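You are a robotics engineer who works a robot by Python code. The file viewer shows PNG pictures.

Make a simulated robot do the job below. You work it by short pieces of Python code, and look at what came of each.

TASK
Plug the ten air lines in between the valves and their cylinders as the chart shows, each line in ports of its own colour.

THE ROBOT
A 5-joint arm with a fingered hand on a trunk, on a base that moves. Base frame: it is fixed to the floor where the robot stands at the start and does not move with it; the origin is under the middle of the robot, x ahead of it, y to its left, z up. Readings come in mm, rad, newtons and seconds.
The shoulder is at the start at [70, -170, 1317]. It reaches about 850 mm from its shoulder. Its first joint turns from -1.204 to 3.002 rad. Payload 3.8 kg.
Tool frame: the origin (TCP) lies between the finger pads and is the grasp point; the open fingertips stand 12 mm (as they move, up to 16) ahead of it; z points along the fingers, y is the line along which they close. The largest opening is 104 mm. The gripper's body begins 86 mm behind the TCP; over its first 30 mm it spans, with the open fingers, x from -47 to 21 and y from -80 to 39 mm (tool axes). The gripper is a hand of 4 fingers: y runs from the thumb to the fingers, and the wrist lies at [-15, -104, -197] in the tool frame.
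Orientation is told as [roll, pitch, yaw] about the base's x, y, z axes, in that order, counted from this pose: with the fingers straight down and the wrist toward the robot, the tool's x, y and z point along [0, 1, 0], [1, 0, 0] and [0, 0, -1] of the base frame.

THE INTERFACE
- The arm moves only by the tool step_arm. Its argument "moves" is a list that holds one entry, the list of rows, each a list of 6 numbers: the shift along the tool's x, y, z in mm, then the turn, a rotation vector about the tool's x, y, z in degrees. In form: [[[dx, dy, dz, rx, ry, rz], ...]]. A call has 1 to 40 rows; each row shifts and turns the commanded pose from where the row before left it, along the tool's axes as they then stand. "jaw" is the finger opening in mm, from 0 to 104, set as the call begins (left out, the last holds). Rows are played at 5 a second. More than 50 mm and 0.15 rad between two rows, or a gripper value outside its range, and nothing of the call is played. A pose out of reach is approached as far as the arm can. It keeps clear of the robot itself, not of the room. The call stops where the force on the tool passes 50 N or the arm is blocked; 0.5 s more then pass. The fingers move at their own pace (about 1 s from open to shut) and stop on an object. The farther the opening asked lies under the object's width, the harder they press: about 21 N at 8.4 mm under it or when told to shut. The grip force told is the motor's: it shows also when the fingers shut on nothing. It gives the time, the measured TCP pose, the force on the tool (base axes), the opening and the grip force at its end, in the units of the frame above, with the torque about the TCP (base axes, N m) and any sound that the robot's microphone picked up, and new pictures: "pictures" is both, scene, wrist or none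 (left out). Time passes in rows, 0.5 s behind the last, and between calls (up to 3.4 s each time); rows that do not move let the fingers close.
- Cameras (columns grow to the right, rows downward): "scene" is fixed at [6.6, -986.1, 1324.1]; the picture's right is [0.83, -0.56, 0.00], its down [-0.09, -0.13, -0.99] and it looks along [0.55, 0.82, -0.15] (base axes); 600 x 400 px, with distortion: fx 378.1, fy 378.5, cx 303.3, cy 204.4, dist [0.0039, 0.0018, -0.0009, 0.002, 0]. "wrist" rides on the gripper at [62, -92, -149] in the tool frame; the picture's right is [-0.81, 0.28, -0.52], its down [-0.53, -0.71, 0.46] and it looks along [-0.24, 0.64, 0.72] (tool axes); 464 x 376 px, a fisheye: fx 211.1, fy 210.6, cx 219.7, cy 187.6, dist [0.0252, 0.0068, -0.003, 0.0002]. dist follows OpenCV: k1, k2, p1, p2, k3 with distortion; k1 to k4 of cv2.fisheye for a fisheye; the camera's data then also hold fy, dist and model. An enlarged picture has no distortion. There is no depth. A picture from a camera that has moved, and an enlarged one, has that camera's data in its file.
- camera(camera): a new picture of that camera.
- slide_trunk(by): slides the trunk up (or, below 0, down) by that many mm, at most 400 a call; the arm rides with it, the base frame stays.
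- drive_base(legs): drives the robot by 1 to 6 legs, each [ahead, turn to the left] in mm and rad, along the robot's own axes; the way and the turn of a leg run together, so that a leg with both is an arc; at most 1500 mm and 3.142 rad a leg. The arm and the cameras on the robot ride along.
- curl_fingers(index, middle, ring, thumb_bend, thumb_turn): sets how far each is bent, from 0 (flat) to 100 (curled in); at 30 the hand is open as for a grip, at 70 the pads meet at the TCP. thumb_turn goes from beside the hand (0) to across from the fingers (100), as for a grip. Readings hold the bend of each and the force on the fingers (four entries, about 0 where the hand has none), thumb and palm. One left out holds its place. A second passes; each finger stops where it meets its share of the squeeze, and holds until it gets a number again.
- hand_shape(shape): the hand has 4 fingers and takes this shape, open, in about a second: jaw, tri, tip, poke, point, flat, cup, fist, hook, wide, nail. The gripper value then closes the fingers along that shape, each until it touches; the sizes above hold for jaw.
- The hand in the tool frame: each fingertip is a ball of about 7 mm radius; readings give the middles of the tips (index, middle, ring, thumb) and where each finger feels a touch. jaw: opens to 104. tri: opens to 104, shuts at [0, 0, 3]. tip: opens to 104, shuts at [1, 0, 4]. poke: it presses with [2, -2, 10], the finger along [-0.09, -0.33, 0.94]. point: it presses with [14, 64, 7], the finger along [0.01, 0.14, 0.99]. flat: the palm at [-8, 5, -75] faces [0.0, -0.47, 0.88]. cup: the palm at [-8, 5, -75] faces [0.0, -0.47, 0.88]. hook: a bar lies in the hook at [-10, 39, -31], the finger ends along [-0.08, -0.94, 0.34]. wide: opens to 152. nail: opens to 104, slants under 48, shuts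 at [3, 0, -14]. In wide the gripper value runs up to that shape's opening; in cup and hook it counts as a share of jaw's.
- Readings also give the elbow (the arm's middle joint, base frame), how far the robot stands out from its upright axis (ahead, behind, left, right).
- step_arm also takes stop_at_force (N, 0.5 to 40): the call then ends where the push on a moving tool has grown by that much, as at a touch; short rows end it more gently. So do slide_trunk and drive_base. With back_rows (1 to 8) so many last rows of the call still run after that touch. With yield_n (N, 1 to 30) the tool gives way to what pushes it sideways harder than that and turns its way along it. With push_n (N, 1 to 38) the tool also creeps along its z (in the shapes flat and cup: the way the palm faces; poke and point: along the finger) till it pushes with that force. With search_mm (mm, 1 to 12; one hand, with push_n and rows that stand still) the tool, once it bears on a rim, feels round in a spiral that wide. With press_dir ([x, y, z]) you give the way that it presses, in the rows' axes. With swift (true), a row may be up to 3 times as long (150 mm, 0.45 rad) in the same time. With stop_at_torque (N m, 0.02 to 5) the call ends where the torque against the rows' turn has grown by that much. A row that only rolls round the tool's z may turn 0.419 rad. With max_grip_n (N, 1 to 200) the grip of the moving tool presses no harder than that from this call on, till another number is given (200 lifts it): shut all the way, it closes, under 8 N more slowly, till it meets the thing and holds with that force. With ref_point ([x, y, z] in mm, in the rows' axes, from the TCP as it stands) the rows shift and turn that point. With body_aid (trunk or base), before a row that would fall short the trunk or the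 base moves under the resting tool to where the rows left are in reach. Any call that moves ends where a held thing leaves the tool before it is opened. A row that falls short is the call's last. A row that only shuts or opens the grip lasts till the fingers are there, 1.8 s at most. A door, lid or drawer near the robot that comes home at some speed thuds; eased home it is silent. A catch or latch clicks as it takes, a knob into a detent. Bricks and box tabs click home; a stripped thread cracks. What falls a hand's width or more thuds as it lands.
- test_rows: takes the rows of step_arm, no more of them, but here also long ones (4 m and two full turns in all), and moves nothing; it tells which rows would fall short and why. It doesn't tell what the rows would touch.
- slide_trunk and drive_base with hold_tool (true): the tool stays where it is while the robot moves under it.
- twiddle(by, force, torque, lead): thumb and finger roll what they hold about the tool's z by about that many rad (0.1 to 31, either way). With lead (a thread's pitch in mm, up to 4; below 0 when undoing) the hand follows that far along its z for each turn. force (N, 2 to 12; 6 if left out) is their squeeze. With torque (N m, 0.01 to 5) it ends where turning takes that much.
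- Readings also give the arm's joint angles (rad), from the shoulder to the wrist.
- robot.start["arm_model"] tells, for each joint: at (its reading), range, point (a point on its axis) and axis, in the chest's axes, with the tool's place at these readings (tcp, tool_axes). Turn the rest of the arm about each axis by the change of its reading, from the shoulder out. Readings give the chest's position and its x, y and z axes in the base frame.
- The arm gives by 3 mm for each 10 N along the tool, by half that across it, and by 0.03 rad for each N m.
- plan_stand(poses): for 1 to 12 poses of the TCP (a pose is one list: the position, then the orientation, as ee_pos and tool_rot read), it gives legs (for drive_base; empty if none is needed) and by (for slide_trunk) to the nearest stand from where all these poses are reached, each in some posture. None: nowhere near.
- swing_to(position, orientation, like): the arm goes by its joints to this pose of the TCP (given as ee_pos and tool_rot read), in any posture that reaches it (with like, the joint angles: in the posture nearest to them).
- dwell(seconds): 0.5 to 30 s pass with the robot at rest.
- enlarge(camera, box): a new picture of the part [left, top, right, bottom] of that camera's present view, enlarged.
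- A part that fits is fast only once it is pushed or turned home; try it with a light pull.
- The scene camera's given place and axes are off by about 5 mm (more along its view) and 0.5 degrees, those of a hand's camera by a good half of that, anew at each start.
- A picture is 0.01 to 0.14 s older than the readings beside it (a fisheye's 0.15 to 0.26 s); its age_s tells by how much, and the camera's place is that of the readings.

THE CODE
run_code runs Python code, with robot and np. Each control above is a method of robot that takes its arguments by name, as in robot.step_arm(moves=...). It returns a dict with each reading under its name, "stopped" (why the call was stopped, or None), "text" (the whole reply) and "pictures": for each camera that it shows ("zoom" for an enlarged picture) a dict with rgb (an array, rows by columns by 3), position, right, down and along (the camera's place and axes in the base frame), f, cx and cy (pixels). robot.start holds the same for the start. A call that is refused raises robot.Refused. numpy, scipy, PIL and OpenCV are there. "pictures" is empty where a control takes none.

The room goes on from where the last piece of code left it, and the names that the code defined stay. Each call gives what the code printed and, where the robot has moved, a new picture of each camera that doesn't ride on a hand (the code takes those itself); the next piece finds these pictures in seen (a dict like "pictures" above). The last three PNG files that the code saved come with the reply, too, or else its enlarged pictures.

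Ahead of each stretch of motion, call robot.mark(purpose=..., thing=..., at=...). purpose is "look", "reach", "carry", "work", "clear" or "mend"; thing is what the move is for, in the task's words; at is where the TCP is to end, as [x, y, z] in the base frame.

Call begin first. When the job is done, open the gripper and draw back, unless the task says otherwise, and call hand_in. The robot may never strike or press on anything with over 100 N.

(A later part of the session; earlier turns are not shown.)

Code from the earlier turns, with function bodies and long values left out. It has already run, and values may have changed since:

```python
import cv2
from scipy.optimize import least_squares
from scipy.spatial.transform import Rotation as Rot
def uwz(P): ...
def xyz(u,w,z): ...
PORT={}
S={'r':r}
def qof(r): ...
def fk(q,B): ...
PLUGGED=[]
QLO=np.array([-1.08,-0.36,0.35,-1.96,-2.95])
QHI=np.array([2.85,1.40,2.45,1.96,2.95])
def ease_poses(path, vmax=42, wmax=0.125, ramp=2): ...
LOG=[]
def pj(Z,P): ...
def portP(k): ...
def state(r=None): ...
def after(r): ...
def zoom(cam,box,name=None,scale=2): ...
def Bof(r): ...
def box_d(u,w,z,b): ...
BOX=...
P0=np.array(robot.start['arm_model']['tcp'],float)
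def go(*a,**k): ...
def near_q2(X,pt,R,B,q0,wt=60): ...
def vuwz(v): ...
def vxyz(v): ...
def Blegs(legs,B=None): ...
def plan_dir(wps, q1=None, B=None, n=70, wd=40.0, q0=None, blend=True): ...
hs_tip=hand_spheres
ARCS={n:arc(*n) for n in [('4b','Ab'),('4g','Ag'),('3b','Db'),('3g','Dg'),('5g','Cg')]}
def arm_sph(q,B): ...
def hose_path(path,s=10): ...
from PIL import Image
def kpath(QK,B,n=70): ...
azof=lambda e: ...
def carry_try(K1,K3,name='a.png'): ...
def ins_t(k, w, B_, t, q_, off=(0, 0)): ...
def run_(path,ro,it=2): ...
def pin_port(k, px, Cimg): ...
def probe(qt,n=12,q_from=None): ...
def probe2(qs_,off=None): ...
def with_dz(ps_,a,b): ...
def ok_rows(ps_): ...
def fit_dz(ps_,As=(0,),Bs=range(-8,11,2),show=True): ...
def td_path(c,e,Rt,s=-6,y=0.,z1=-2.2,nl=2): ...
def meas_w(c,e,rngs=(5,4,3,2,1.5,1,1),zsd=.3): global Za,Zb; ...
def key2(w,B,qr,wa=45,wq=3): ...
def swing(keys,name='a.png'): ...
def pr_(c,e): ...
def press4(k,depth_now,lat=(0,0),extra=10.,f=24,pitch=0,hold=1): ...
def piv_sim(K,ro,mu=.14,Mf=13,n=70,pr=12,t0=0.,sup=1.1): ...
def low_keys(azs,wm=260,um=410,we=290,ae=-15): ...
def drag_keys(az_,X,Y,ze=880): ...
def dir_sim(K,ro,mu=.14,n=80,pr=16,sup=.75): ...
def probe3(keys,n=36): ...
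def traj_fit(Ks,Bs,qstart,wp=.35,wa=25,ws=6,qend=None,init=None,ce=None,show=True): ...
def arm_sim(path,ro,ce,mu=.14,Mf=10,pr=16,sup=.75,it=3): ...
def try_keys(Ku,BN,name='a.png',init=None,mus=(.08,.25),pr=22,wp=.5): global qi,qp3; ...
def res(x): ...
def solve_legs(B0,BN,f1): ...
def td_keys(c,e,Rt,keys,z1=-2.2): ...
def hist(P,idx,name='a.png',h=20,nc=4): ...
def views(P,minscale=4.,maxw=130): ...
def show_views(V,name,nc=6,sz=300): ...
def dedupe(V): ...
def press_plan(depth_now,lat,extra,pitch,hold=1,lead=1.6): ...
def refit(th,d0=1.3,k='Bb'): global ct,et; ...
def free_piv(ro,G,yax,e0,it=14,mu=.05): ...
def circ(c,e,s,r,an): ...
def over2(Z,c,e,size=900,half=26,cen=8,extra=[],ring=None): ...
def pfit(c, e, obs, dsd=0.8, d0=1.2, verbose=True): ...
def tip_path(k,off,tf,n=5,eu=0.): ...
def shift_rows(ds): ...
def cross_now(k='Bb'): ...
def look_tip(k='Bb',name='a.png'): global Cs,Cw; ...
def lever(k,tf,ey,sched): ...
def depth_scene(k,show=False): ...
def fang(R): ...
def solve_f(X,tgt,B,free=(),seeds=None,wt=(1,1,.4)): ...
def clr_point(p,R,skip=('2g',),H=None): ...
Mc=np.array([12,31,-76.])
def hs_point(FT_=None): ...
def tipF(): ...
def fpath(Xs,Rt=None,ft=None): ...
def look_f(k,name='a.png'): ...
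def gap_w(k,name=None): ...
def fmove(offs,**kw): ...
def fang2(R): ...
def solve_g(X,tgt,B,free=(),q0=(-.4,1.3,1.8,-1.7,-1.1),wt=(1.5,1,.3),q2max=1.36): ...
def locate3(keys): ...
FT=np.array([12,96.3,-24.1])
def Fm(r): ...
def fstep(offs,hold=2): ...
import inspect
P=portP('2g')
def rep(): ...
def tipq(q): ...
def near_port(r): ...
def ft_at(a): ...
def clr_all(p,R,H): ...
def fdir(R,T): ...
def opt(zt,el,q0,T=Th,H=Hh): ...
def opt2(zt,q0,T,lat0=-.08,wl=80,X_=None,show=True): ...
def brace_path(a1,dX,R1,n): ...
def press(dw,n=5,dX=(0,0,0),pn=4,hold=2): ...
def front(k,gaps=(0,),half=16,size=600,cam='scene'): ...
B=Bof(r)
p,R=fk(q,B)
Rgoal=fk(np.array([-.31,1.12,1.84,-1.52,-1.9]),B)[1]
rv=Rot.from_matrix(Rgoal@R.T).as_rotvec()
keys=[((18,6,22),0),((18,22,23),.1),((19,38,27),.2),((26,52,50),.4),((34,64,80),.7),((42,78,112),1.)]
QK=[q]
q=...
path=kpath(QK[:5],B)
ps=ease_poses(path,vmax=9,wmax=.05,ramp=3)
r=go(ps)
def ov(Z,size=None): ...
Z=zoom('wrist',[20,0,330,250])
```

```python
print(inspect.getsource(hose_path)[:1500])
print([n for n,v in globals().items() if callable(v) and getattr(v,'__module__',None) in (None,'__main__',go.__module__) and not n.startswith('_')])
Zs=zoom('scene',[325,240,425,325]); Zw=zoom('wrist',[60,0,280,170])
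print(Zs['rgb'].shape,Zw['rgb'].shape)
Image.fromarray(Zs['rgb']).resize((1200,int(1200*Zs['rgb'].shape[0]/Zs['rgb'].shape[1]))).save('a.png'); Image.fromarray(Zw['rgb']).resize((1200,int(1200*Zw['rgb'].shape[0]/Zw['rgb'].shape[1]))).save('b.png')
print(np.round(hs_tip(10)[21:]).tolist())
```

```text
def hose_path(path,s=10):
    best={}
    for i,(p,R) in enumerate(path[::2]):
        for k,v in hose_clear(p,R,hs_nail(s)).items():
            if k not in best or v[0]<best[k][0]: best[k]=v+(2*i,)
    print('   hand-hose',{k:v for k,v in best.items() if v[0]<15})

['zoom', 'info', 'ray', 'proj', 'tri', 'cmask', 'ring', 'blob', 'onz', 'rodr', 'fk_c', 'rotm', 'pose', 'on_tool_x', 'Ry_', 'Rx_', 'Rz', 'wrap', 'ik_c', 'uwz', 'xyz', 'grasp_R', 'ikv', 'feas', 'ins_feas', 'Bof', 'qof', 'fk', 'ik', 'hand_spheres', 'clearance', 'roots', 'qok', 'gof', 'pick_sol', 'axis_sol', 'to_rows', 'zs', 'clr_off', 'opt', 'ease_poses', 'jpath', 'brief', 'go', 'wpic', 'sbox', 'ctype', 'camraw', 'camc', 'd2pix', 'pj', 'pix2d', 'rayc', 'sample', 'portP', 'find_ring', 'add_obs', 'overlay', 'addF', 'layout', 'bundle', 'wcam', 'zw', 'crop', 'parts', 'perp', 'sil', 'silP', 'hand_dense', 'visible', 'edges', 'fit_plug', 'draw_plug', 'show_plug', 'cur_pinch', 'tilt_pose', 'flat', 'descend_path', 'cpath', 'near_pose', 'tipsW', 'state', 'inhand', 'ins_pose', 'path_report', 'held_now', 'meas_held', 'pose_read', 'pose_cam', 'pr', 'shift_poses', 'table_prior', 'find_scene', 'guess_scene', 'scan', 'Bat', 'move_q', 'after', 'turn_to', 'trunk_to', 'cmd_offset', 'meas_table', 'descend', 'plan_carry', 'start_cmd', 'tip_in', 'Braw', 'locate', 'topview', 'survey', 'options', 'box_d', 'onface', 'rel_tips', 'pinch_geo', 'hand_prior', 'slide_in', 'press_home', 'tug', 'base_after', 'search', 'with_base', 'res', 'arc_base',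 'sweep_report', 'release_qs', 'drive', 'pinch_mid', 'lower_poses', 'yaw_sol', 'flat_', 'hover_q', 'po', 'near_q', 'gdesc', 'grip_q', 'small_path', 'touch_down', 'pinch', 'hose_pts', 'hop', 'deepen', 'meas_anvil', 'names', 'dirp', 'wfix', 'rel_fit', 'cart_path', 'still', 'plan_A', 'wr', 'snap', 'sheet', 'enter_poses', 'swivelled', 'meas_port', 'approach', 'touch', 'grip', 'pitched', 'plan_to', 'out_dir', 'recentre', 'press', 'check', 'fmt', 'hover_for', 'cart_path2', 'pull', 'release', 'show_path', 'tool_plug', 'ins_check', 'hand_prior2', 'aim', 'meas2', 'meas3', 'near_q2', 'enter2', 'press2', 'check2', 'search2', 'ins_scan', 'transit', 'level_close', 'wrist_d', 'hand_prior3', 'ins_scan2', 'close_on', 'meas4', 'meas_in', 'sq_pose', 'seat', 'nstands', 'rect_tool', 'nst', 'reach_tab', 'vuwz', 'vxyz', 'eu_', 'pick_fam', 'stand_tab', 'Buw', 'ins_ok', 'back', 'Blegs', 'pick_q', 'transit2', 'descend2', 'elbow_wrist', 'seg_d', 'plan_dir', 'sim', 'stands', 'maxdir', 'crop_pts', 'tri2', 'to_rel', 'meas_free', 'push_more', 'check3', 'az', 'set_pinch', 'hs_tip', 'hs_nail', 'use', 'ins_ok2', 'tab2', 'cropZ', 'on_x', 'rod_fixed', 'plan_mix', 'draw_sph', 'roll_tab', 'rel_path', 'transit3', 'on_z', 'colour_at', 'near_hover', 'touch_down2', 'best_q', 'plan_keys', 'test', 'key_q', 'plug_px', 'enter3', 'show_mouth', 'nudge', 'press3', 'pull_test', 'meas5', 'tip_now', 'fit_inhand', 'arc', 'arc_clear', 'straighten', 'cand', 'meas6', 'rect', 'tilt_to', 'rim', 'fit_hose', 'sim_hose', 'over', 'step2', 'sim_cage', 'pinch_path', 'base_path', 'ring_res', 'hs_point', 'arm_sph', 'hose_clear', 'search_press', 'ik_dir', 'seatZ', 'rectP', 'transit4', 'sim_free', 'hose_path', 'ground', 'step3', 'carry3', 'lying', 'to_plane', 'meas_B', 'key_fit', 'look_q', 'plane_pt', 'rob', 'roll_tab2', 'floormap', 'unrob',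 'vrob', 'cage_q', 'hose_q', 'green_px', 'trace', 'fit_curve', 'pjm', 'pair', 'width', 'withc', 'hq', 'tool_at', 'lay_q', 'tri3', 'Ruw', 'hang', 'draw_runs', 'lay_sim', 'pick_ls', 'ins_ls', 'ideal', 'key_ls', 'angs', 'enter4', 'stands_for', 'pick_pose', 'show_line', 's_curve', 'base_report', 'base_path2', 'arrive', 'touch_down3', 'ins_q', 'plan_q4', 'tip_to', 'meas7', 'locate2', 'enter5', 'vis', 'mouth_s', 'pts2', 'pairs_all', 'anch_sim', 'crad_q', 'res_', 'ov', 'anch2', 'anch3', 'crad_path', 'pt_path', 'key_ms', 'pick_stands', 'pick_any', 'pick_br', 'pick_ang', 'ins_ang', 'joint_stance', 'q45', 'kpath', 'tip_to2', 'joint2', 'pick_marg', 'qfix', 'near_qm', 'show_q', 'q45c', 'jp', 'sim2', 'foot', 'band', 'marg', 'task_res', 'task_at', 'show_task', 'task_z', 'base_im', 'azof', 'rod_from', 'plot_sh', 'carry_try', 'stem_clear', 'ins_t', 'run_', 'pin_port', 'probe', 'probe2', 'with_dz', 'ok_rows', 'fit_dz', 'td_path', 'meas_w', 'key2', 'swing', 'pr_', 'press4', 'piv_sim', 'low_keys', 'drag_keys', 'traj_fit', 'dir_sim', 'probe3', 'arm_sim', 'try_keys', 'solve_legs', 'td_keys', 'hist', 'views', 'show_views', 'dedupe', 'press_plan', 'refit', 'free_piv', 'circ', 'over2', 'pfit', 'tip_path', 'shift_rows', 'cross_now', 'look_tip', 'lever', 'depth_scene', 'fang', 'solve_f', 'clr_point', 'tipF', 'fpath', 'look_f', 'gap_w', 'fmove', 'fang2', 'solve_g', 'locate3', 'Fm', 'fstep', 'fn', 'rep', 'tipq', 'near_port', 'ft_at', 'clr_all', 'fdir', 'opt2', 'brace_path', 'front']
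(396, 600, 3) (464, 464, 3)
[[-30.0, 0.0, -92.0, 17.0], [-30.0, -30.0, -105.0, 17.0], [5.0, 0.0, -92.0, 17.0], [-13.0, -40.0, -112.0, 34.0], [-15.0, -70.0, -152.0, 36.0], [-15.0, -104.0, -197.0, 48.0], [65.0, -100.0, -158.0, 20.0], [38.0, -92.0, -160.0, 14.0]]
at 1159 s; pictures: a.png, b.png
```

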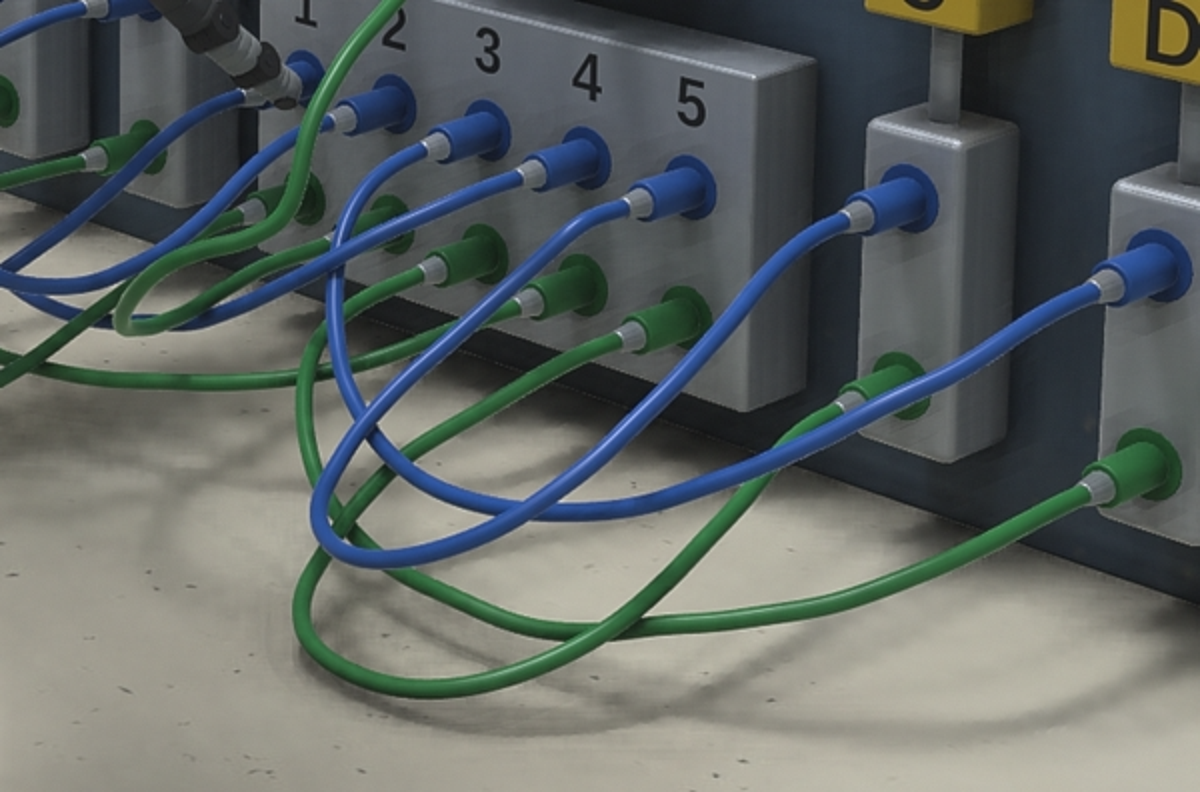

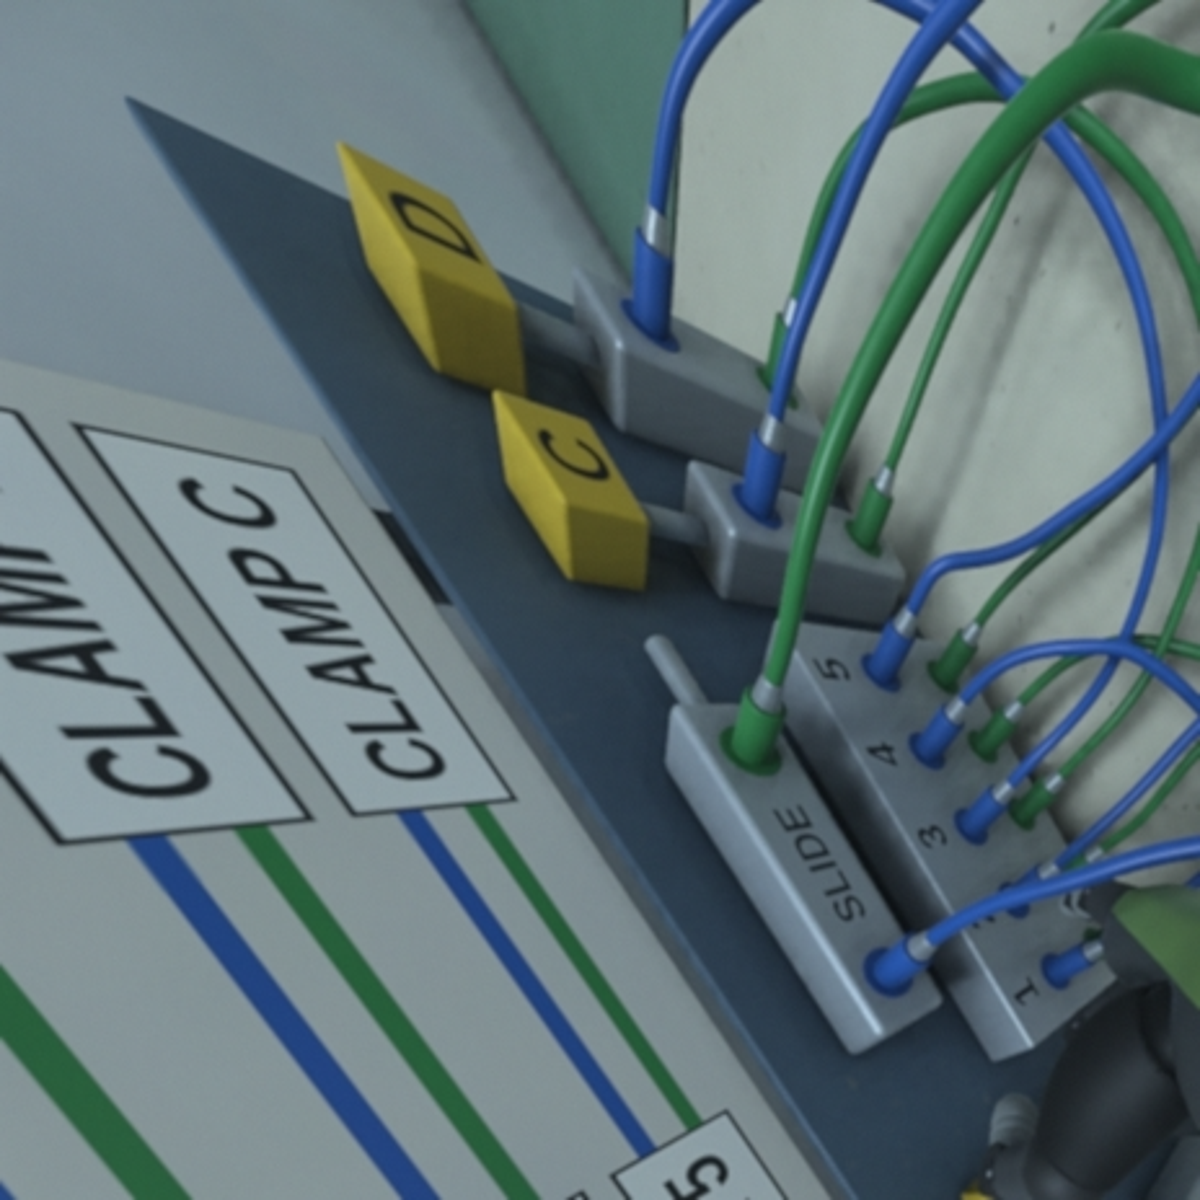

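```python
from scipy.interpolate import CubicSpline
TR={('5b','Cb'):([(628,208),(590,220),(550,255),(480,312),(410,375),(360,430),(328,480),(320,520),(340,550),(390,560),(450,545),(520,515),(600,455),(680,375),(750,295),(800,243),(845,220)],
 [(912,612),(935,570),(960,560),(1010,550),(1080,510),(1150,450),(1200,385),(775,420),(795,345),(830,240),(870,140),(915,60),(960,10)]),
 ('3b','Db'):([(425,152),(385,172),(350,215),(336,270),(335,330),(348,390),(380,445),(430,487),(500,508),(580,513),(660,502),(750,473),(850,425),(950,372),(1040,315),(1095,292)],
 [(1008,787),(1060,730),(1115,660),(1150,570),(1160,480),(1155,370),(1130,260),(1080,160),(1010,80),(930,15),(657,210),(665,130),(690,50),(735,5)])}
for n,(a,b) in TR.items():
    x0=ARCS[n]; s0=np.r_[0,np.cumsum(np.linalg.norm(np.diff(x0,axis=0),axis=1))]; sk=np.r_[0,24,40,60,np.linspace(90,s0[-1]-60,9),s0[-1]-24,s0[-1]]; K0=np.array([np.interp(sk,s0,x0[:,i]) for i in range(3)]).T; sd=np.linspace(0,s0[-1],400)
    def curve(d): K=K0.copy(); K[2:-2]+=d.reshape(-1,3); return CubicSpline(sk,K)(sd)
    def resf(d):
        c=curve(d); Xw=P0+np.outer(c[:,0],vxyz([1,0,0]))+np.outer(c[:,1],vxyz([0,1,0]))+np.outer(c[:,2],vxyz([0,0,1])) if False else xyz(0,0,0)+c@np.array([vxyz(e) for e in np.eye(3)]); out=[]
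        for Z,pts,f,sig in ((Zs,a,2.,1.),(Zw,b,1200/464,2.)):
            pp=np.nan_to_num(np.array(pj(Z,Xw)),nan=1e4); A=pp[:-1]; Dv=pp[1:]-A
            for t in np.array(pts)/f:
                l=np.clip(((t-A)*Dv).sum(1)/np.maximum((Dv**2).sum(1),1e-9),0,1); out.append(np.linalg.norm(A+Dv*l[:,None]-t,axis=1).min()/sig)
        cc=c[::10]; return np.r_[out,(np.linalg.norm(np.diff(cc,axis=0),axis=1)-(sd[10]-sd[0]))*1.5,np.diff(cc,3,axis=0).ravel()*.6,d*.03]
    s=least_squares(resf,np.zeros((len(sk)-4)*3),max_nfev=60); c=curve(s.x); print(n,'cost',round(s.cost,1),np.round(c[::25]).astype(int).tolist()); ARCS[n]=c[np.linspace(0,399,40).astype(int)]
Image.fromarray(ov(Zs)).save('a.png'); Image.fromarray(ov(Zw)).save('b.png')
```

```text
('5b', 'Cb') cost 8.8 [[-92, 13, 954], [-91, 44, 953], [-85, 70, 940], [-75, 94, 922], [-71, 120, 907], [-73, 148, 894], [-85, 175, 885], [-108, 195, 882], [-138, 201, 889], [-163, 191, 902], [-180, 171, 917], [-187, 146, 934], [-189, 118, 948], [-185, 90, 959], [-180, 60, 967], [-180, 30, 970]]
('3b', 'Db') cost 11.0 [[0, 13, 954], [0, 44, 952], [-4, 73, 942], [-15, 96, 925], [-34, 114, 908], [-58, 130, 896], [-85, 142, 890], [-115, 151, 890], [-145, 154, 894], [-175, 150, 902], [-203, 142, 913], [-227, 130, 929], [-247, 113, 944], [-261, 89, 958], [-268, 61, 968], [-270, 30, 971]]
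at 1159 s; pictures: a.png, b.png
```

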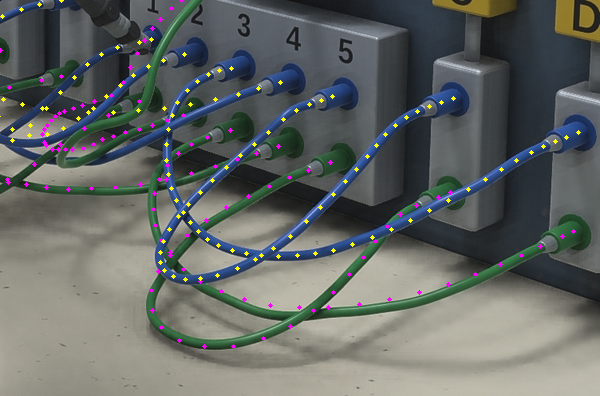

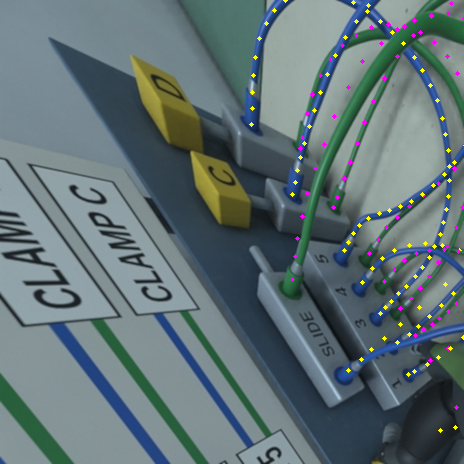

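```python
Zs2=zoom('scene',[275,215,455,335]); Zw2=zoom('wrist',[130,0,400,200]); 
def fit_arc(n,obs):
    x0=ARCS[n]; s0=np.r_[0,np.cumsum(np.linalg.norm(np.diff(x0,axis=0),axis=1))]; sk=np.r_[0,24,40,60,np.linspace(90,s0[-1]-60,10),s0[-1]-24,s0[-1]]; K0=np.array([np.interp(sk,s0,x0[:,i]) for i in range(3)]).T; sd=np.linspace(0,s0[-1],400)
    def curve(d): K=K0.copy(); K[2:-2]+=d.reshape(-1,3); return CubicSpline(sk,K)(sd)
    def resf(d):
        c=curve(d); Xw=xyz(0,0,0)+c@np.array([vxyz(e) for e in np.eye(3)]); out=[]
        for Z,pts,f,sig in obs:
            pp=np.nan_to_num(np.array(pj(Z,Xw)),nan=1e4); A=pp[:-1]; Dv=pp[1:]-A
            for t in np.array(pts)/f:
                l=np.clip(((t-A)*Dv).sum(1)/np.maximum((Dv**2).sum(1),1e-9),0,1); out.append(np.linalg.norm(A+Dv*l[:,None]-t,axis=1).min()/sig)
        cc=c[::10]; return np.r_[out,(np.linalg.norm(np.diff(cc,axis=0),axis=1)-(sd[10]-sd[0]))*1.,np.diff(cc,3,axis=0).ravel()*.4,d*.03]
    s=least_squares(resf,np.zeros((len(sk)-4)*3),max_nfev=60); c=curve(s.x); print(n,'cost',round(s.cost,1),np.round(c[::25]).astype(int).tolist()); ARCS[n]=c[np.linspace(0,399,40).astype(int)]
fit_arc(('2g','Sg'),[(Zs2,[(628,103),(590,112),(550,130),(510,165),(475,205),(452,250),(437,295),(420,315),(385,325),(345,340),(320,370),(315,390),(335,392),(370,383),(410,360),(450,345)],2.,.8),(Zw,[(770,680),(790,590),(815,490),(860,380),(920,270),(990,170),(1060,90),(1110,60),(1160,65),(1200,85),(1100,852),(1150,810),(1200,760)],1200/464,3.)])
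Image.fromarray(ov(Zs2)).save('a.png'); Image.fromarray(ov(Zw2)).save('b.png')
P5=portP('5g'); B0=Bof(S['r']); print(uwz(np.r_[B0[:2],0]),np.degrees(B0[2]),vuwz(np.array([np.cos(B0[2]),np.sin(B0[2]),0])))
def clr5(p,R,H,q=None,B=None):
    if q is not None:
        H=np.vstack([H,[np.r_[R.T@(x-p),r_] for x,r_ in arm_sph(q,B)]])
    C=np.array([uwz(x) for x in p+H[:,:3]@R.T]); u,w,z=C.T; rad=H[:,3]; out={'wall':np.min([box_d(u,w,z,b) for b in BOX],0)-rad}
    for k in PLUGGED:
        if k=='5g': continue
        uu,zz=PORT[k]; out[k]=np.minimum(np.sqrt((u-uu)**2+(z-zz)**2+np.maximum(w-26,0)**2)-7,np.sqrt((u-uu)**2+(z-zz)**2+np.maximum(w-37,0)**2)-4)-rad
    for n,x in ARCS.items():
        xa=np.concatenate([x[:-1]+(x[1:]-x[:-1])*f for f in (0,.33,.67)]); d=(np.linalg.norm(C[:,None]-xa[None],axis=2)-H[:,3:4]-3).min(1)
        if n[0]=='5g': d[:3]=99
        out[n[0]+n[1]]=d
    return out
def opt5(x0,ang,T=FT,show=True):
    H=hs_point(T)
    def unp(x): B=Blegs([[x[5]*300,0]],B0); B[3]=1200+x[6]*300; return x[:5],B
    def geo(R):
        f=vuwz(R@(T-Mc)); f/=np.linalg.norm(f); return np.degrees(np.arccos(-f[1])),np.degrees(np.arctan2(-f[0],-f[2])),vuwz(R[:,0])[1]
    def res(x):
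        q,B=unp(x); p,R=fk(q,B); c=clr5(p,R,H,q,B); a,phi,lat=geo(R); ph=np.radians(phi)
        pen=[np.maximum(0,(14 if len(k)<=2 or k=='wall' else 10)-v.min()) for k,v in c.items()]
        return np.r_[(p+R@T-P5-vxyz([9.5*np.sin(ph),41,9.5*np.cos(ph)]))*3,(a-ang)*.5,lat*50,pen,x[5]*2,(x[6]-.6)*2]
    lo=np.r_[QLO+.12,-2,-1.5]; lo[3]=-1.82; hi=np.r_[QHI-.1,1,.8]
    s=least_squares(res,np.clip(x0,lo+1e-3,hi-1e-3),bounds=(lo,hi),x_scale=.01,max_nfev=60); q,B=unp(s.x); p,R=fk(q,B); c=clr5(p,R,H,q,B)
    if show: print('cost %.0f'%s.cost,np.round(q,2),'drive %.0f trunk %.0f'%(s.x[5]*300,B[3]),'ang,phi,lat',np.round(geo(R),2),'x',np.round(vuwz(R[:,0]),2),{k:(int(v.min()),int(v.argmin())) for k,v in c.items() if v.min()<16})
    return s.x
SOL5={}
for ang in (30,38,45):
    for i,x0 in enumerate([[-.3,1.2,1.7,-1.5,-1.3,-.7,0],[-.1,1.0,1.4,-1.6,-1.4,-1.2,0],[-.7,1.25,2.1,-1.3,-1.2,-.6,.2]]):
        SOL5[ang,i]=opt5(np.array(x0),ang)
```

```text
('2g', 'Sg') cost 8.3 [[46, 13, 906], [47, 43, 906], [45, 74, 906], [40, 103, 904], [34, 133, 904], [26, 161, 911], [10, 182, 925], [-10, 192, 945], [-34, 191, 963], [-61, 184, 975], [-68, 173, 999], [-65, 153, 1020], [-61, 128, 1034], [-58, 100, 1044], [-54, 71, 1048], [-54, 42, 1049]]
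[ 37.16 794.19   0.  ] 73.40448275787895 [ 0.92 -0.39  0.  ]
cost 188 [-0.12  1.21  1.58 -1.32 -1.92] drive -196 trunk 1216 ang,phi,lat [38.05 21.4   0.02] x [-0.94  0.02  0.34] {'4bAb': (0, 21), '5bCb': (-4, 4), '2gSg': (5, 29)}
cost 4 [-0.05  1.3   1.51 -0.99 -1.21] drive -323 trunk 1159 ang,phi,lat [ 30.87 -25.25   0.  ] x [-0.9   0.   -0.43] {'5bCb': (9, 3), '2gSg': (9, 27)}
cost 180 [-0.3   1.25  1.6  -1.28 -1.78] drive -164 trunk 1253 ang,phi,lat [38.65 22.18  0.01] x [-0.93  0.01  0.37] {'4bAb': (0, 21), '5bCb': (-3, 4), '2gSg': (7, 29)}
cost 179 [-0.12  1.21  1.58 -1.32 -1.93] drive -196 trunk 1217 ang,phi,lat [38.13 21.49  0.02] x [-0.94  0.02  0.34] {'4bAb': (0, 21), '5bCb': (-4, 4), '2gSg': (5, 29)}
cost 2 [-0.26  1.29  1.42 -0.78 -1.04] drive -289 trunk 1257 ang,phi,lat [ 38.55 -25.52   0.  ] x [-0.9   0.   -0.43] {'5bCb': (9, 3), '2gSg': (15, 25)}
cost 167 [-0.27  1.22  1.58 -1.27 -1.82] drive -166 trunk 1259 ang,phi,lat [39.55 21.6  -0.  ] x [-0.93 -0.    0.37] {'4bAb': (0, 21), '5bCb': (-3, 4), '2gSg': (6, 29)}
cost 183 [-0.12  1.21  1.58 -1.32 -1.93] drive -195 trunk 1217 ang,phi,lat [38.26 21.73  0.02] x [-0.94  0.02  0.35] {'4bAb': (0, 21), '5bCb': (-4, 4), '2gSg': (5, 29)}
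cost 2 [-0.22  1.13  1.22 -0.54 -1.16] drive -260 trunk 1347 ang,phi,lat [ 45.51 -25.74   0.  ] x [-0.9   0.   -0.43] {'5bCb': (9, 3)}
cost 168 [-0.28  1.23  1.58 -1.26 -1.82] drive -164 trunk 1260 ang,phi,lat [39.54 21.79 -0.01] x [-0.92 -0.01  0.38] {'4bAb': (0, 21), '5bCb': (-3, 4), '2gSg': (7, 29)}
at 1159 s; pictures: a.png, b.png
```

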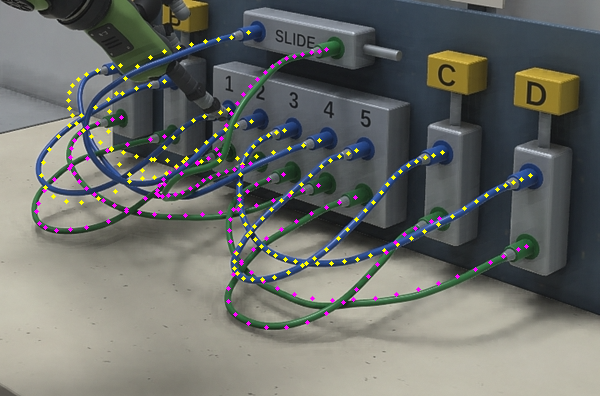

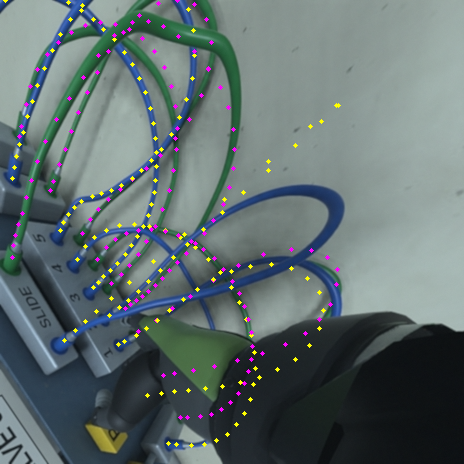

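```python
fit_arc(('2b','Sb'),[(Zs2,[(470,72),(420,88),(340,115),(270,143),(220,172),(188,205),(175,250),(180,300),(205,340),(245,362),(290,368),(340,355),(385,320),(420,280),(455,255)],2.,.8),(Zw2,[(95,328),(130,315),(180,302),(230,287),(280,268),(320,248),(340,215),(325,193),(290,190),(250,198),(215,215),(185,240),(160,265),(140,287)],1.,2.)])
Image.fromarray(ov(Zs2)).save('a.png'); Image.fromarray(ov(Zw2)).save('b.png')
x5=opt5(SOL5[38,1],34); q5=x5[:5]; B5=Blegs([[x5[5]*300,0]],B0); B5[3]=1200+x5[6]*300; R5=fk(q5,B5)[1]; H=hs_point(FT)
def rep5(q,B,tag=''):
    p,R=fk(q,B); c=clr5(p,R,H,q,B); print(tag,np.round(q,2),'ball',np.round(uwz(p+R@FT)),{k:(int(v.min()),int(v.argmin())) for k,v in c.items() if v.min()<22})
q=q5; QD=[]
for o in [(-4,41,9),(-7,46,15),(-16,66,34),(-30,100,55),(-48,150,70),(-62,200,80),(-70,240,85)]:
    q=near_q2(P5+vxyz(o),FT,R5,B5,q); QD.append(q); rep5(q,B5,str(o))
print('hover at high trunk, along the drive')
for f in (1,.8,.6,.4,.2,0):
    B=Blegs([[x5[5]*300*f,0]],B0); rep5(QD[-2],B,str(f))
print([ (round(r['clock']),np.round(uwz(np.r_[r['robot x, y, heading'][:2],0])[:2]).tolist()) for r in LOG[::25]])
```

```text
('2b', 'Sb') cost 48.6 [[52, 13, 1047], [53, 43, 1046], [60, 74, 1041], [58, 106, 1038], [52, 138, 1037], [51, 169, 1033], [63, 195, 1019], [81, 206, 996], [95, 199, 968], [100, 187, 939], [99, 165, 915], [93, 137, 901], [84, 106, 899], [76, 78, 912], [68, 57, 934], [48, 40, 952]]
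cost 3 [-0.16  1.3   1.46 -0.89 -1.11] drive -308 trunk 1210 ang,phi,lat [ 34.63 -25.52   0.  ] x [-0.9   0.   -0.43] {'5bCb': (9, 3), '2gSg': (14, 25)}
(-4, 41, 9) [-0.17  1.3   1.47 -0.89 -1.1 ] ball [-96.  41. 915.] {'5gCg': (20, 3), '5bCb': (9, 3), '2gSg': (13, 25)}
(-7, 46, 15) [-0.25  1.37  1.51 -0.91 -0.99] ball [-99.  46. 921.] {'5bCb': (9, 2), '2gSg': (9, 25)}
(-16, 66, 34) [-0.27  1.4   1.63 -1.13 -0.99] ball [-108.   66.  940.] {'5bCb': (11, 0), '2gSg': (-4, 25)}
(-30, 100, 55) [-0.24  1.4   1.78 -1.41 -1.05] ball [-122.  100.  961.] {'2gSg': (1, 21)}
(-48, 150, 70) [-0.25  1.4   1.95 -1.7  -1.07] ball [-140.  150.  976.] {}
(-62, 200, 80) [-0.26  1.4   2.12 -1.92 -1.07] ball [-154.  200.  986.] {}
(-70, 240, 85) [-0.3   1.4   2.26 -1.96 -1.48] ball [-161.  239.  991.] {}
hover at high trunk, along the drive
1 [-0.26  1.4   2.12 -1.92 -1.07] ball [-154.  200. 1160.] {}
0.8 [-0.26  1.4   2.12 -1.92 -1.07] ball [ -97.  176. 1160.] {}
0.6 [-0.26  1.4   2.12 -1.92 -1.07] ball [ -40.  152. 1160.] {}
0.4 [-0.26  1.4   2.12 -1.92 -1.07] ball [  16.  128. 1160.] {}
0.2 [-0.26  1.4   2.12 -1.92 -1.07] ball [  73.  104. 1160.] {}
0 [-0.26  1.4   2.12 -1.92 -1.07] ball [ 130.   81. 1160.] {}
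[(5, [163.0, 852.0]), (67, [197.0, 744.0]), (116, [142.0, 829.0]), (152, [142.0, 829.0]), (204, [145.0, 827.0]), (267, [145.0, 830.0]), (328, [183.0, 746.0]), (404, [182.0, 744.0]), (464, [182.0, 744.0]), (517, [201.0, 699.0]), (578, [184.0, 1032.0]), (672, [264.0, 784.0]), (766, [216.0, 759.0]), (852, [0.0, 832.0]), (928, [567.0, 731.0]), (991, [570.0, 732.0]), (1086, [36.0, 794.0]), (1136, [36.0, 794.0])]
at 1159 s; pictures: a.png, b.png
```

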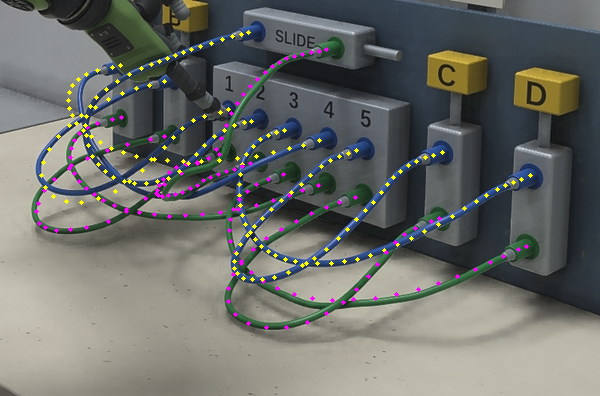

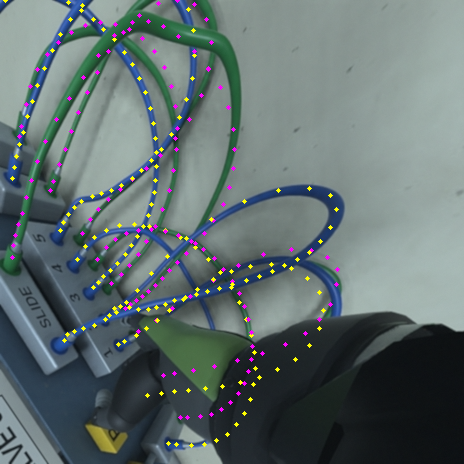

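```python
def geo5(R,T=FT):
    f=vuwz(R@(T-Mc)); f/=np.linalg.norm(f); return np.degrees(np.arccos(-f[1])),np.degrees(np.arctan2(-f[0],-f[2])),vuwz(R[:,0])[1]
def opt6(x0,ang,turn,wd=6,T=FT,show=True):
    H=hs_point(T)
    def unp(x): B=Blegs([[x[5]*300,0],[0,turn]],B0); B[3]=1200+x[6]*300; return x[:5],B
    def res(x):
        q,B=unp(x); p,R=fk(q,B); c=clr5(p,R,H,q,B); a,phi,lat=geo5(R); ph=np.radians(phi)
        pen=[np.maximum(0,(14 if len(k)<=2 or k=='wall' else (20 if k=='2gSg' else 10))-v.min()) for k,v in c.items()]
        return np.r_[(p+R@T-P5-vxyz([9.5*np.sin(ph),41,9.5*np.cos(ph)]))*3,(a-ang)*.5,lat*50,pen,x[5]*wd,(x[6]-.6)*2,max(0,phi+24)*.5]
    lo=np.r_[QLO+.2,-2,-1.5]; lo[3]=-1.7; hi=np.r_[QHI-.2,1,.8]
    s=least_squares(res,np.clip(x0,lo+1e-3,hi-1e-3),bounds=(lo,hi),x_scale=.01,max_nfev=50); q,B=unp(s.x); p,R=fk(q,B); c=clr5(p,R,H,q,B)
    if show: print('turn %.1f cost %.0f'%(turn,s.cost),np.round(q,2),'drive %.0f trunk %.0f'%(s.x[5]*300,B[3]),'ang,phi,lat',np.round(geo5(R),2),{k:(int(v.min()),int(v.argmin())) for k,v in c.items() if v.min()<20})
    return s.x
SOL6={}
for turn in (0,-.3,-.6,-.9,-1.2,-1.6):
    for i,x0 in enumerate([[.2-turn*.7,1.1+turn*.6,1.3,-.9,-1.4+turn*.5,-.6,0],[1.,.2,1.2,-.9,-2.5,-.5,0]]):
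        SOL6[turn,i]=opt6(np.array(x0),36,turn)
```

```text
turn 0.0 cost 897 [ 0.04  0.99  1.27 -1.12 -1.82] drive -199 trunk 1338 ang,phi,lat [48.24 12.59  0.14] {'5b': (16, 2), 'Sg': (5, 9), '4bAb': (15, 21), '5bCb': (-5, 3), '2gSg': (-10, 12)}
turn 0.0 cost 21 [-0.15  1.2   1.33 -0.7  -1.11] drive -304 trunk 1271 ang,phi,lat [ 40.1  -29.2    0.01] {'5bCb': (11, 3), '2gSg': (19, 25)}
turn -0.3 cost 7 [-0.16  1.2   1.68 -0.77 -1.2 ] drive -167 trunk 1232 ang,phi,lat [ 37.99 -30.31   0.  ] {'5bCb': (12, 3), '2gSg': (19, 25)}
turn -0.3 cost 9 [ 0.02  1.    1.58 -0.75 -1.46] drive -194 trunk 1255 ang,phi,lat [ 38.45 -30.19   0.  ] {'5bCb': (12, 3), '2gSg': (19, 25)}
turn -0.6 cost 0 [-0.05  0.88  1.67 -0.55 -1.61] drive -31 trunk 1289 ang,phi,lat [ 36.81 -31.37   0.  ] {'5bCb': (12, 3), '2gSg': (19, 25)}
turn -0.6 cost 1 [ 0.08  0.7   1.57 -0.54 -1.81] drive -70 trunk 1313 ang,phi,lat [ 36.79 -31.36   0.  ] {'5bCb': (12, 3), '2gSg': (19, 25)}
turn -0.9 cost 3 [ 0.47  0.12  1.07 -0.26 -2.42] drive -118 trunk 1370 ang,phi,lat [ 33.94 -32.75   0.01] {'5gCg': (19, 3), '5bCb': (13, 3), '2gSg': (19, 25)}
turn -0.9 cost 4 [ 0.47  0.12  1.12 -0.31 -2.42] drive -119 trunk 1358 ang,phi,lat [ 33.97 -32.73   0.01] {'5gCg': (19, 3), '5bCb': (13, 3), '2gSg': (19, 25)}
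turn -1.2 cost 155 [ 0.46  0.1   1.8  -0.83 -1.6 ] drive 50 trunk 1118 ang,phi,lat [ 13.71 -44.74   0.15] {'5gCg': (12, 3), '5bCb': (0, 10)}
turn -1.2 cost 54 [ 0.79 -0.16  1.2  -1.37  0.04] drive -89 trunk 1217 ang,phi,lat [ 40.67 -11.32   0.05] {'5b': (19, 2), '3bDb': (8, 8), '5bCb': (3, 3)}
turn -1.6 cost 211 [ 0.74 -0.16  1.13 -1.36 -0.54] drive 193 trunk 1290 ang,phi,lat [45.7   0.53  0.14] {'5b': (17, 2), '5bCb': (-2, 4), '2gSg': (17, 29)}
turn -1.6 cost 209 [ 0.74 -0.16  1.06 -1.32 -0.52] drive 191 trunk 1307 ang,phi,lat [46.77  0.25  0.14] {'5b': (17, 2), '5bCb': (-2, 4), '2gSg': (18, 29)}
at 1159 s; pictures: none, as the robot has not moved
```

```python
H=hs_point(FT)
def pen5(c,m=(14,20,10)): return [np.maximum(0,(m[0] if len(k)<=2 or k=='wall' else (m[1] if k=='2gSg' else m[2]))-v.min()) for k,v in c.items()]
def opt7(x0,ang,wd=4):
    def unp(x): return x[:5],Blegs([[x[5]*300,x[6]]],B0)
    def res(x):
        q,B=unp(x); p,R=fk(q,B); c=clr5(p,R,H,q,B); a,phi,lat=geo5(R); ph=np.radians(phi)
        return np.r_[(p+R@FT-P5-vxyz([9.5*np.sin(ph),41,9.5*np.cos(ph)]))*3,(a-ang)*.7,lat*50,pen5(c),x[5]*wd,max(0,phi+24)*.5]
    lo=np.r_[QLO+.2,-1,-1.5]; lo[3]=-1.7; hi=np.r_[QHI-.2,1,.3]
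    s=least_squares(res,np.clip(x0,lo+1e-3,hi-1e-3),bounds=(lo,hi),x_scale=.01,max_nfev=60); q,B=unp(s.x); p,R=fk(q,B); c=clr5(p,R,H,q,B)
    print('cost %.0f'%s.cost,np.round(q,2),'arc %.0f %.2f'%(s.x[5]*300,s.x[6]),'base',np.round(uwz(np.r_[B[:2],0])[:2]),'ang,phi,lat',np.round(geo5(R),2),{k:(int(v.min()),int(v.argmin())) for k,v in c.items() if v.min()<20})
    return s.x
x7=opt7(np.array([.3,.3,1.3,-.35,-2.2,-.3,-.8]),35); x7b=opt7(np.array([0,.7,1.5,-.35,-1.9,0,-.65]),35); x7c=opt7(x7b,35,12)
```

```text
cost 0 [ 0.07  0.57  1.37 -0.25 -1.94] arc -0 -0.73 base [ 37. 794.] ang,phi,lat [ 35.   -32.64  -0.  ] {'5bCb': (13, 3)}
cost 0 [ 0.06  0.59  1.36 -0.21 -1.88] arc 0 -0.72 base [ 37. 794.] ang,phi,lat [ 35.   -34.99   0.  ] {'5bCb': (14, 3)}
cost 0 [ 0.06  0.59  1.36 -0.21 -1.88] arc 0 -0.72 base [ 37. 794.] ang,phi,lat [ 35.   -34.99   0.  ] {'5bCb': (14, 3)}
at 1159 s; pictures: none, as the robot has not moved
```

```python
q5=x7[:5]; TURN=float(x7[6]); B5=Blegs([[0,TURN]],B0); R5=fk(q5,B5)[1]
def key5(Xk,q0,B,Rr,wo=30,m=(16,22,14)):
    def res(q):
        p,R=fk(q,B); return np.r_[(p+R@FT-Xk)*2,wo*Rot.from_matrix(R@Rr.T).as_rotvec(),pen5(clr5(p,R,H,q,B),m)]
    return least_squares(res,np.clip(q0,QLO+.101,QHI-.101),bounds=(QLO+.1,QHI-.1),x_scale=.01,max_nfev=30).x
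q=q5; QD=[]
for o in [(-5,41,8),(-9,47,15),(-20,68,32),(-38,110,60),(-62,180,100),(-90,280,150)]:
    q=key5(P5+vxyz(o),q,B5,R5); QD.append(q); rep5(q,B5,str(o))
print('turn')
for f in (1,.75,.5,.25,0): rep5(QD[-1],Blegs([[0,TURN*f]],B0),str(f))
print('lift')
qn=qof(S['r']); Rn=fk(qn,B0)[1]; Rh=fk(QD[-1],B0)[1]; rv=Rot.from_matrix(Rh@Rn.T).as_rotvec(); print(np.degrees(np.linalg.norm(rv)))
rep5(qn,B0,'now'); QA=[qn]; q=qn
for o,s in [((80,58,990),.08),((100,88,1025),.25),((145,165,1058),.6)]:
    q=key5(xyz(*o),q+(QD[-1]-q)*.2,B0,Rot.from_rotvec(rv*s).as_matrix()@Rn); QA.append(q); rep5(q,B0,str(o))
QA.append(QD[-1]); path=kpath(QA,B0)
for q in plan_dir.Q[::6]: rep5(q,B0)
```

```text
(-5, 41, 8) [ 0.07  0.57  1.36 -0.2  -1.93] ball [-97.  41. 914.] {'5gCg': (20, 3), '5bCb': (14, 3), '2gSg': (21, 25)}
(-9, 47, 15) [ 0.03  0.61  1.39 -0.18 -1.88] ball [-101.   47.  921.] {'5bCb': (13, 2), '2gSg': (21, 25)}
(-20, 68, 32) [-0.05  0.68  1.55 -0.33 -1.81] ball [-112.   68.  938.] {'5bCb': (15, 0)}
(-38, 110, 60) [-0.23  0.88  1.77 -0.45 -1.59] ball [-130.  110.  966.] {}
(-62, 180, 100) [-0.48  1.27  2.12 -0.87 -1.17] ball [-154.  180. 1006.] {}
(-90, 280, 150) [-0.03  0.71  2.35 -1.86 -2.37] ball [-185.  266. 1045.] {}
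turn
1 [-0.03  0.71  2.35 -1.86 -2.37] ball [-185.  266. 1045.] {}
0.75 [-0.03  0.71  2.35 -1.86 -2.37] ball [ -86.  235. 1045.] {}
0.5 [-0.03  0.71  2.35 -1.86 -2.37] ball [  17.  222. 1045.] {}
0.25 [-0.03  0.71  2.35 -1.86 -2.37] ball [ 121.  228. 1045.] {}
0 [-0.03  0.71  2.35 -1.86 -2.37] ball [ 222.  252. 1045.] {}
lift
20.6136892651423
now [-0.34  1.1   1.65 -1.24 -1.93] ball [ 66.  39. 963.] {'2b': (11, 0), '1b': (16, 0), '2bSb': (10, 0), '1bBb': (17, 0)}
(80, 58, 990) [-0.37  1.14  1.78 -1.36 -1.9 ] ball [ 80.  58. 990.] {'2bSb': (21, 5)}
(100, 88, 1025) [-0.37  1.18  1.95 -1.51 -1.9 ] ball [ 100.   88. 1025.] {}
(145, 165, 1058) [-0.25  1.06  2.23 -1.75 -2.06] ball [ 145.  165. 1058.] {}
 [-0.34  1.1   1.65 -1.24 -1.93] ball [ 66.  39. 963.] {'2b': (11, 0), '1b': (16, 0), '2bSb': (10, 0), '1bBb': (17, 0)}
 [-0.36  1.13  1.74 -1.32 -1.91] ball [ 75.  51. 981.] {'2bSb': (19, 6)}
 [-0.37  1.15  1.83 -1.39 -1.9 ] ball [  86.   64. 1000.] {}
 [-0.37  1.17  1.91 -1.47 -1.9 ] ball [  96.   78. 1018.] {}
 [-0.37  1.17  1.99 -1.54 -1.91] ball [ 104.   97. 1029.] {}
 [-0.34  1.15  2.08 -1.62 -1.94] ball [ 116.  120. 1040.] {}
 [-0.3   1.12  2.16 -1.69 -1.99] ball [ 130.  142. 1050.] {}
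 [-0.26  1.07  2.22 -1.74 -2.05] ball [ 143.  161. 1057.] {}
 [-0.22  1.02  2.26 -1.78 -2.11] ball [ 154.  178. 1059.] {}
 [-0.17  0.95  2.3  -1.81 -2.17] ball [ 168.  197. 1058.] {}
 [-0.12  0.87  2.33 -1.84 -2.25] ball [ 186.  218. 1053.] {}
 [-0.06  0.77  2.35 -1.86 -2.33] ball [ 209.  241. 1048.] {}
at 1159 s; pictures: none, as the robot has not moved
```

```python
def key6(Xk,qr,B,Rr=None,wo=10,wq=20,m=(16,22,14)):
    def res(q):
        p,R=fk(q,B); return np.r_[(p+R@FT-Xk)*2,wq*(q-qr),wo*Rot.from_matrix(R@Rr.T).as_rotvec() if Rr is not None else [],pen5(clr5(p,R,H,q,B),m)]
    return least_squares(res,np.clip(qr,QLO+.101,QHI-.101),bounds=(QLO+.1,QHI-.1),x_scale=.01,max_nfev=30).x
qh=key6(xyz(-165,165,1085),np.array([0,.8,2.0,-1.2,-1.9]),B5); rep5(qh,B5,'hover')
for f in (1,.75,.5,.25,0): rep5(qh,Blegs([[0,TURN*f]],B0),str(f))
QD=[q5]
for o,s in [((-9,47,15),.06),((-20,66,34),.2),((-40,100,70),.45),((-60,135,125),.75)]:
    q=key6(P5+vxyz(o),q5+(qh-q5)*s,B5,R5,wo=30*(1-s)); QD.append(q); rep5(q,B5,str(o))
QD.append(qh)
QA=[qn]
for o,s in [((82,57,992),.15),((108,80,1030),.35)]:
    q=key6(xyz(*o),qn+(qh-qn)*s,B0); QA.append(q)
QA.append(qh); path=kpath(QA,B0); print('lift')
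for q in plan_dir.Q[::6]: rep5(q,B0)
ps=ease_poses(path,vmax=30,wmax=.11,ramp=3); print(len(ps),ok_rows(ps))
```

```text
hover [-0.08  0.93  2.26 -1.4  -1.94] ball [-165.  165. 1085.] {}
1 [-0.08  0.93  2.26 -1.4  -1.94] ball [-165.  165. 1085.] {}
0.75 [-0.08  0.93  2.26 -1.4  -1.94] ball [ -48.  139. 1085.] {}
0.5 [-0.08  0.93  2.26 -1.4  -1.94] ball [  72.  134. 1085.] {}
0.25 [-0.08  0.93  2.26 -1.4  -1.94] ball [ 191.  151. 1085.] {}
0 [-0.08  0.93  2.26 -1.4  -1.94] ball [ 305.  190. 1085.] {}
(-9, 47, 15) [ 0.04  0.6   1.4  -0.21 -1.88] ball [-101.   47.  921.] {'5bCb': (13, 2), '2gSg': (20, 25)}
(-20, 66, 34) [-0.03  0.67  1.56 -0.38 -1.84] ball [-112.   66.  940.] {'5bCb': (15, 0), '2gSg': (21, 25)}
(-40, 100, 70) [-0.08  0.76  1.83 -0.77 -1.87] ball [-132.  100.  976.] {}
(-60, 135, 125) [-0.09  0.84  2.07 -1.14 -1.92] ball [-152.  135. 1031.] {}
lift
 [-0.34  1.1   1.65 -1.24 -1.93] ball [ 66.  39. 963.] {'2b': (11, 0), '1b': (16, 0), '2bSb': (10, 0), '1bBb': (17, 0)}
 [-0.34  1.11  1.72 -1.32 -1.95] ball [ 75.  49. 980.] {'2bSb': (20, 6), '1bBb': (21, 0)}
 [-0.33  1.12  1.79 -1.39 -1.96] ball [ 84.  60. 996.] {}
 [-0.32  1.14  1.86 -1.47 -1.97] ball [  92.   70. 1015.] {}
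 [-0.31  1.14  1.92 -1.51 -1.97] ball [ 108.   80. 1030.] {}
 [-0.29  1.14  1.98 -1.51 -1.97] ball [ 131.   89. 1038.] {}
 [-0.27  1.13  2.03 -1.51 -1.97] ball [ 154.  101. 1045.] {}
 [-0.24  1.11  2.08 -1.5  -1.97] ball [ 178.  114. 1052.] {}
 [-0.21  1.08  2.13 -1.49 -1.97] ball [ 203.  129. 1058.] {}
 [-0.18  1.05  2.17 -1.48 -1.96] ball [ 229.  144. 1064.] {}
 [-0.14  1.01  2.21 -1.45 -1.96] ball [ 257.  161. 1071.] {}
 [-0.1   0.96  2.24 -1.42 -1.95] ball [ 288.  180. 1080.] {}
13 True
at 1159 s; pictures: scene
```

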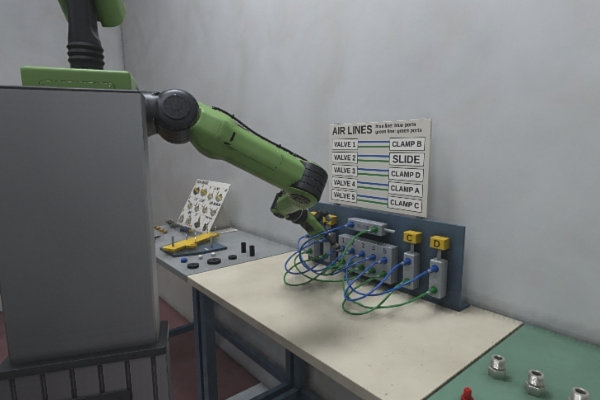

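```python
robot.mark(purpose='reach',thing='green plug in valve 5',at=[float(x) for x in fk(qh,B5)[0]])
r=go(ps,stop_at_force=None) if False else go(ps)
assert r['stopped'] is None
rep5(qof(r),Bof(r),'lifted')
r=after(robot.drive_base(legs=[[0.,TURN]])); print(r['stopped'])
rep5(qof(r),Bof(r),'turned')
Image.fromarray(r['W']['rgb']).resize((928,752)).save('c.png')
```

```text
t 1162.3 stop: None uwz [ 312.53  185.53 1186.3 ] F(u,w,z) [-0.73 -0.22  0.3 ] w 99.2 gf 0.1 q [-0.07  0.92  2.26 -1.41 -1.95] zs 1386.4 {}
   err(u,w,z) [1.65 0.14 1.7 ] deg [-0.06  0.06 -0.01] 13 rows
lifted [-0.07  0.92  2.26 -1.41 -1.95] ball [ 306.  190. 1087.] {}
t 1164.8 stop: None uwz [-159.64  154.64 1185.34] F(u,w,z) [ 0.2  -0.02 -0.3 ] w 99.2 gf 0.0 q [-0.07  0.92  2.26 -1.41 -1.96] zs 1386.4 {}
   B [76.826, -115.029, 0.557, 1384.415]
None
turned [-0.07  0.92  2.26 -1.41 -1.96] ball [-162.  162. 1086.] {}
at 1165 s; pictures: scene, c.png
```

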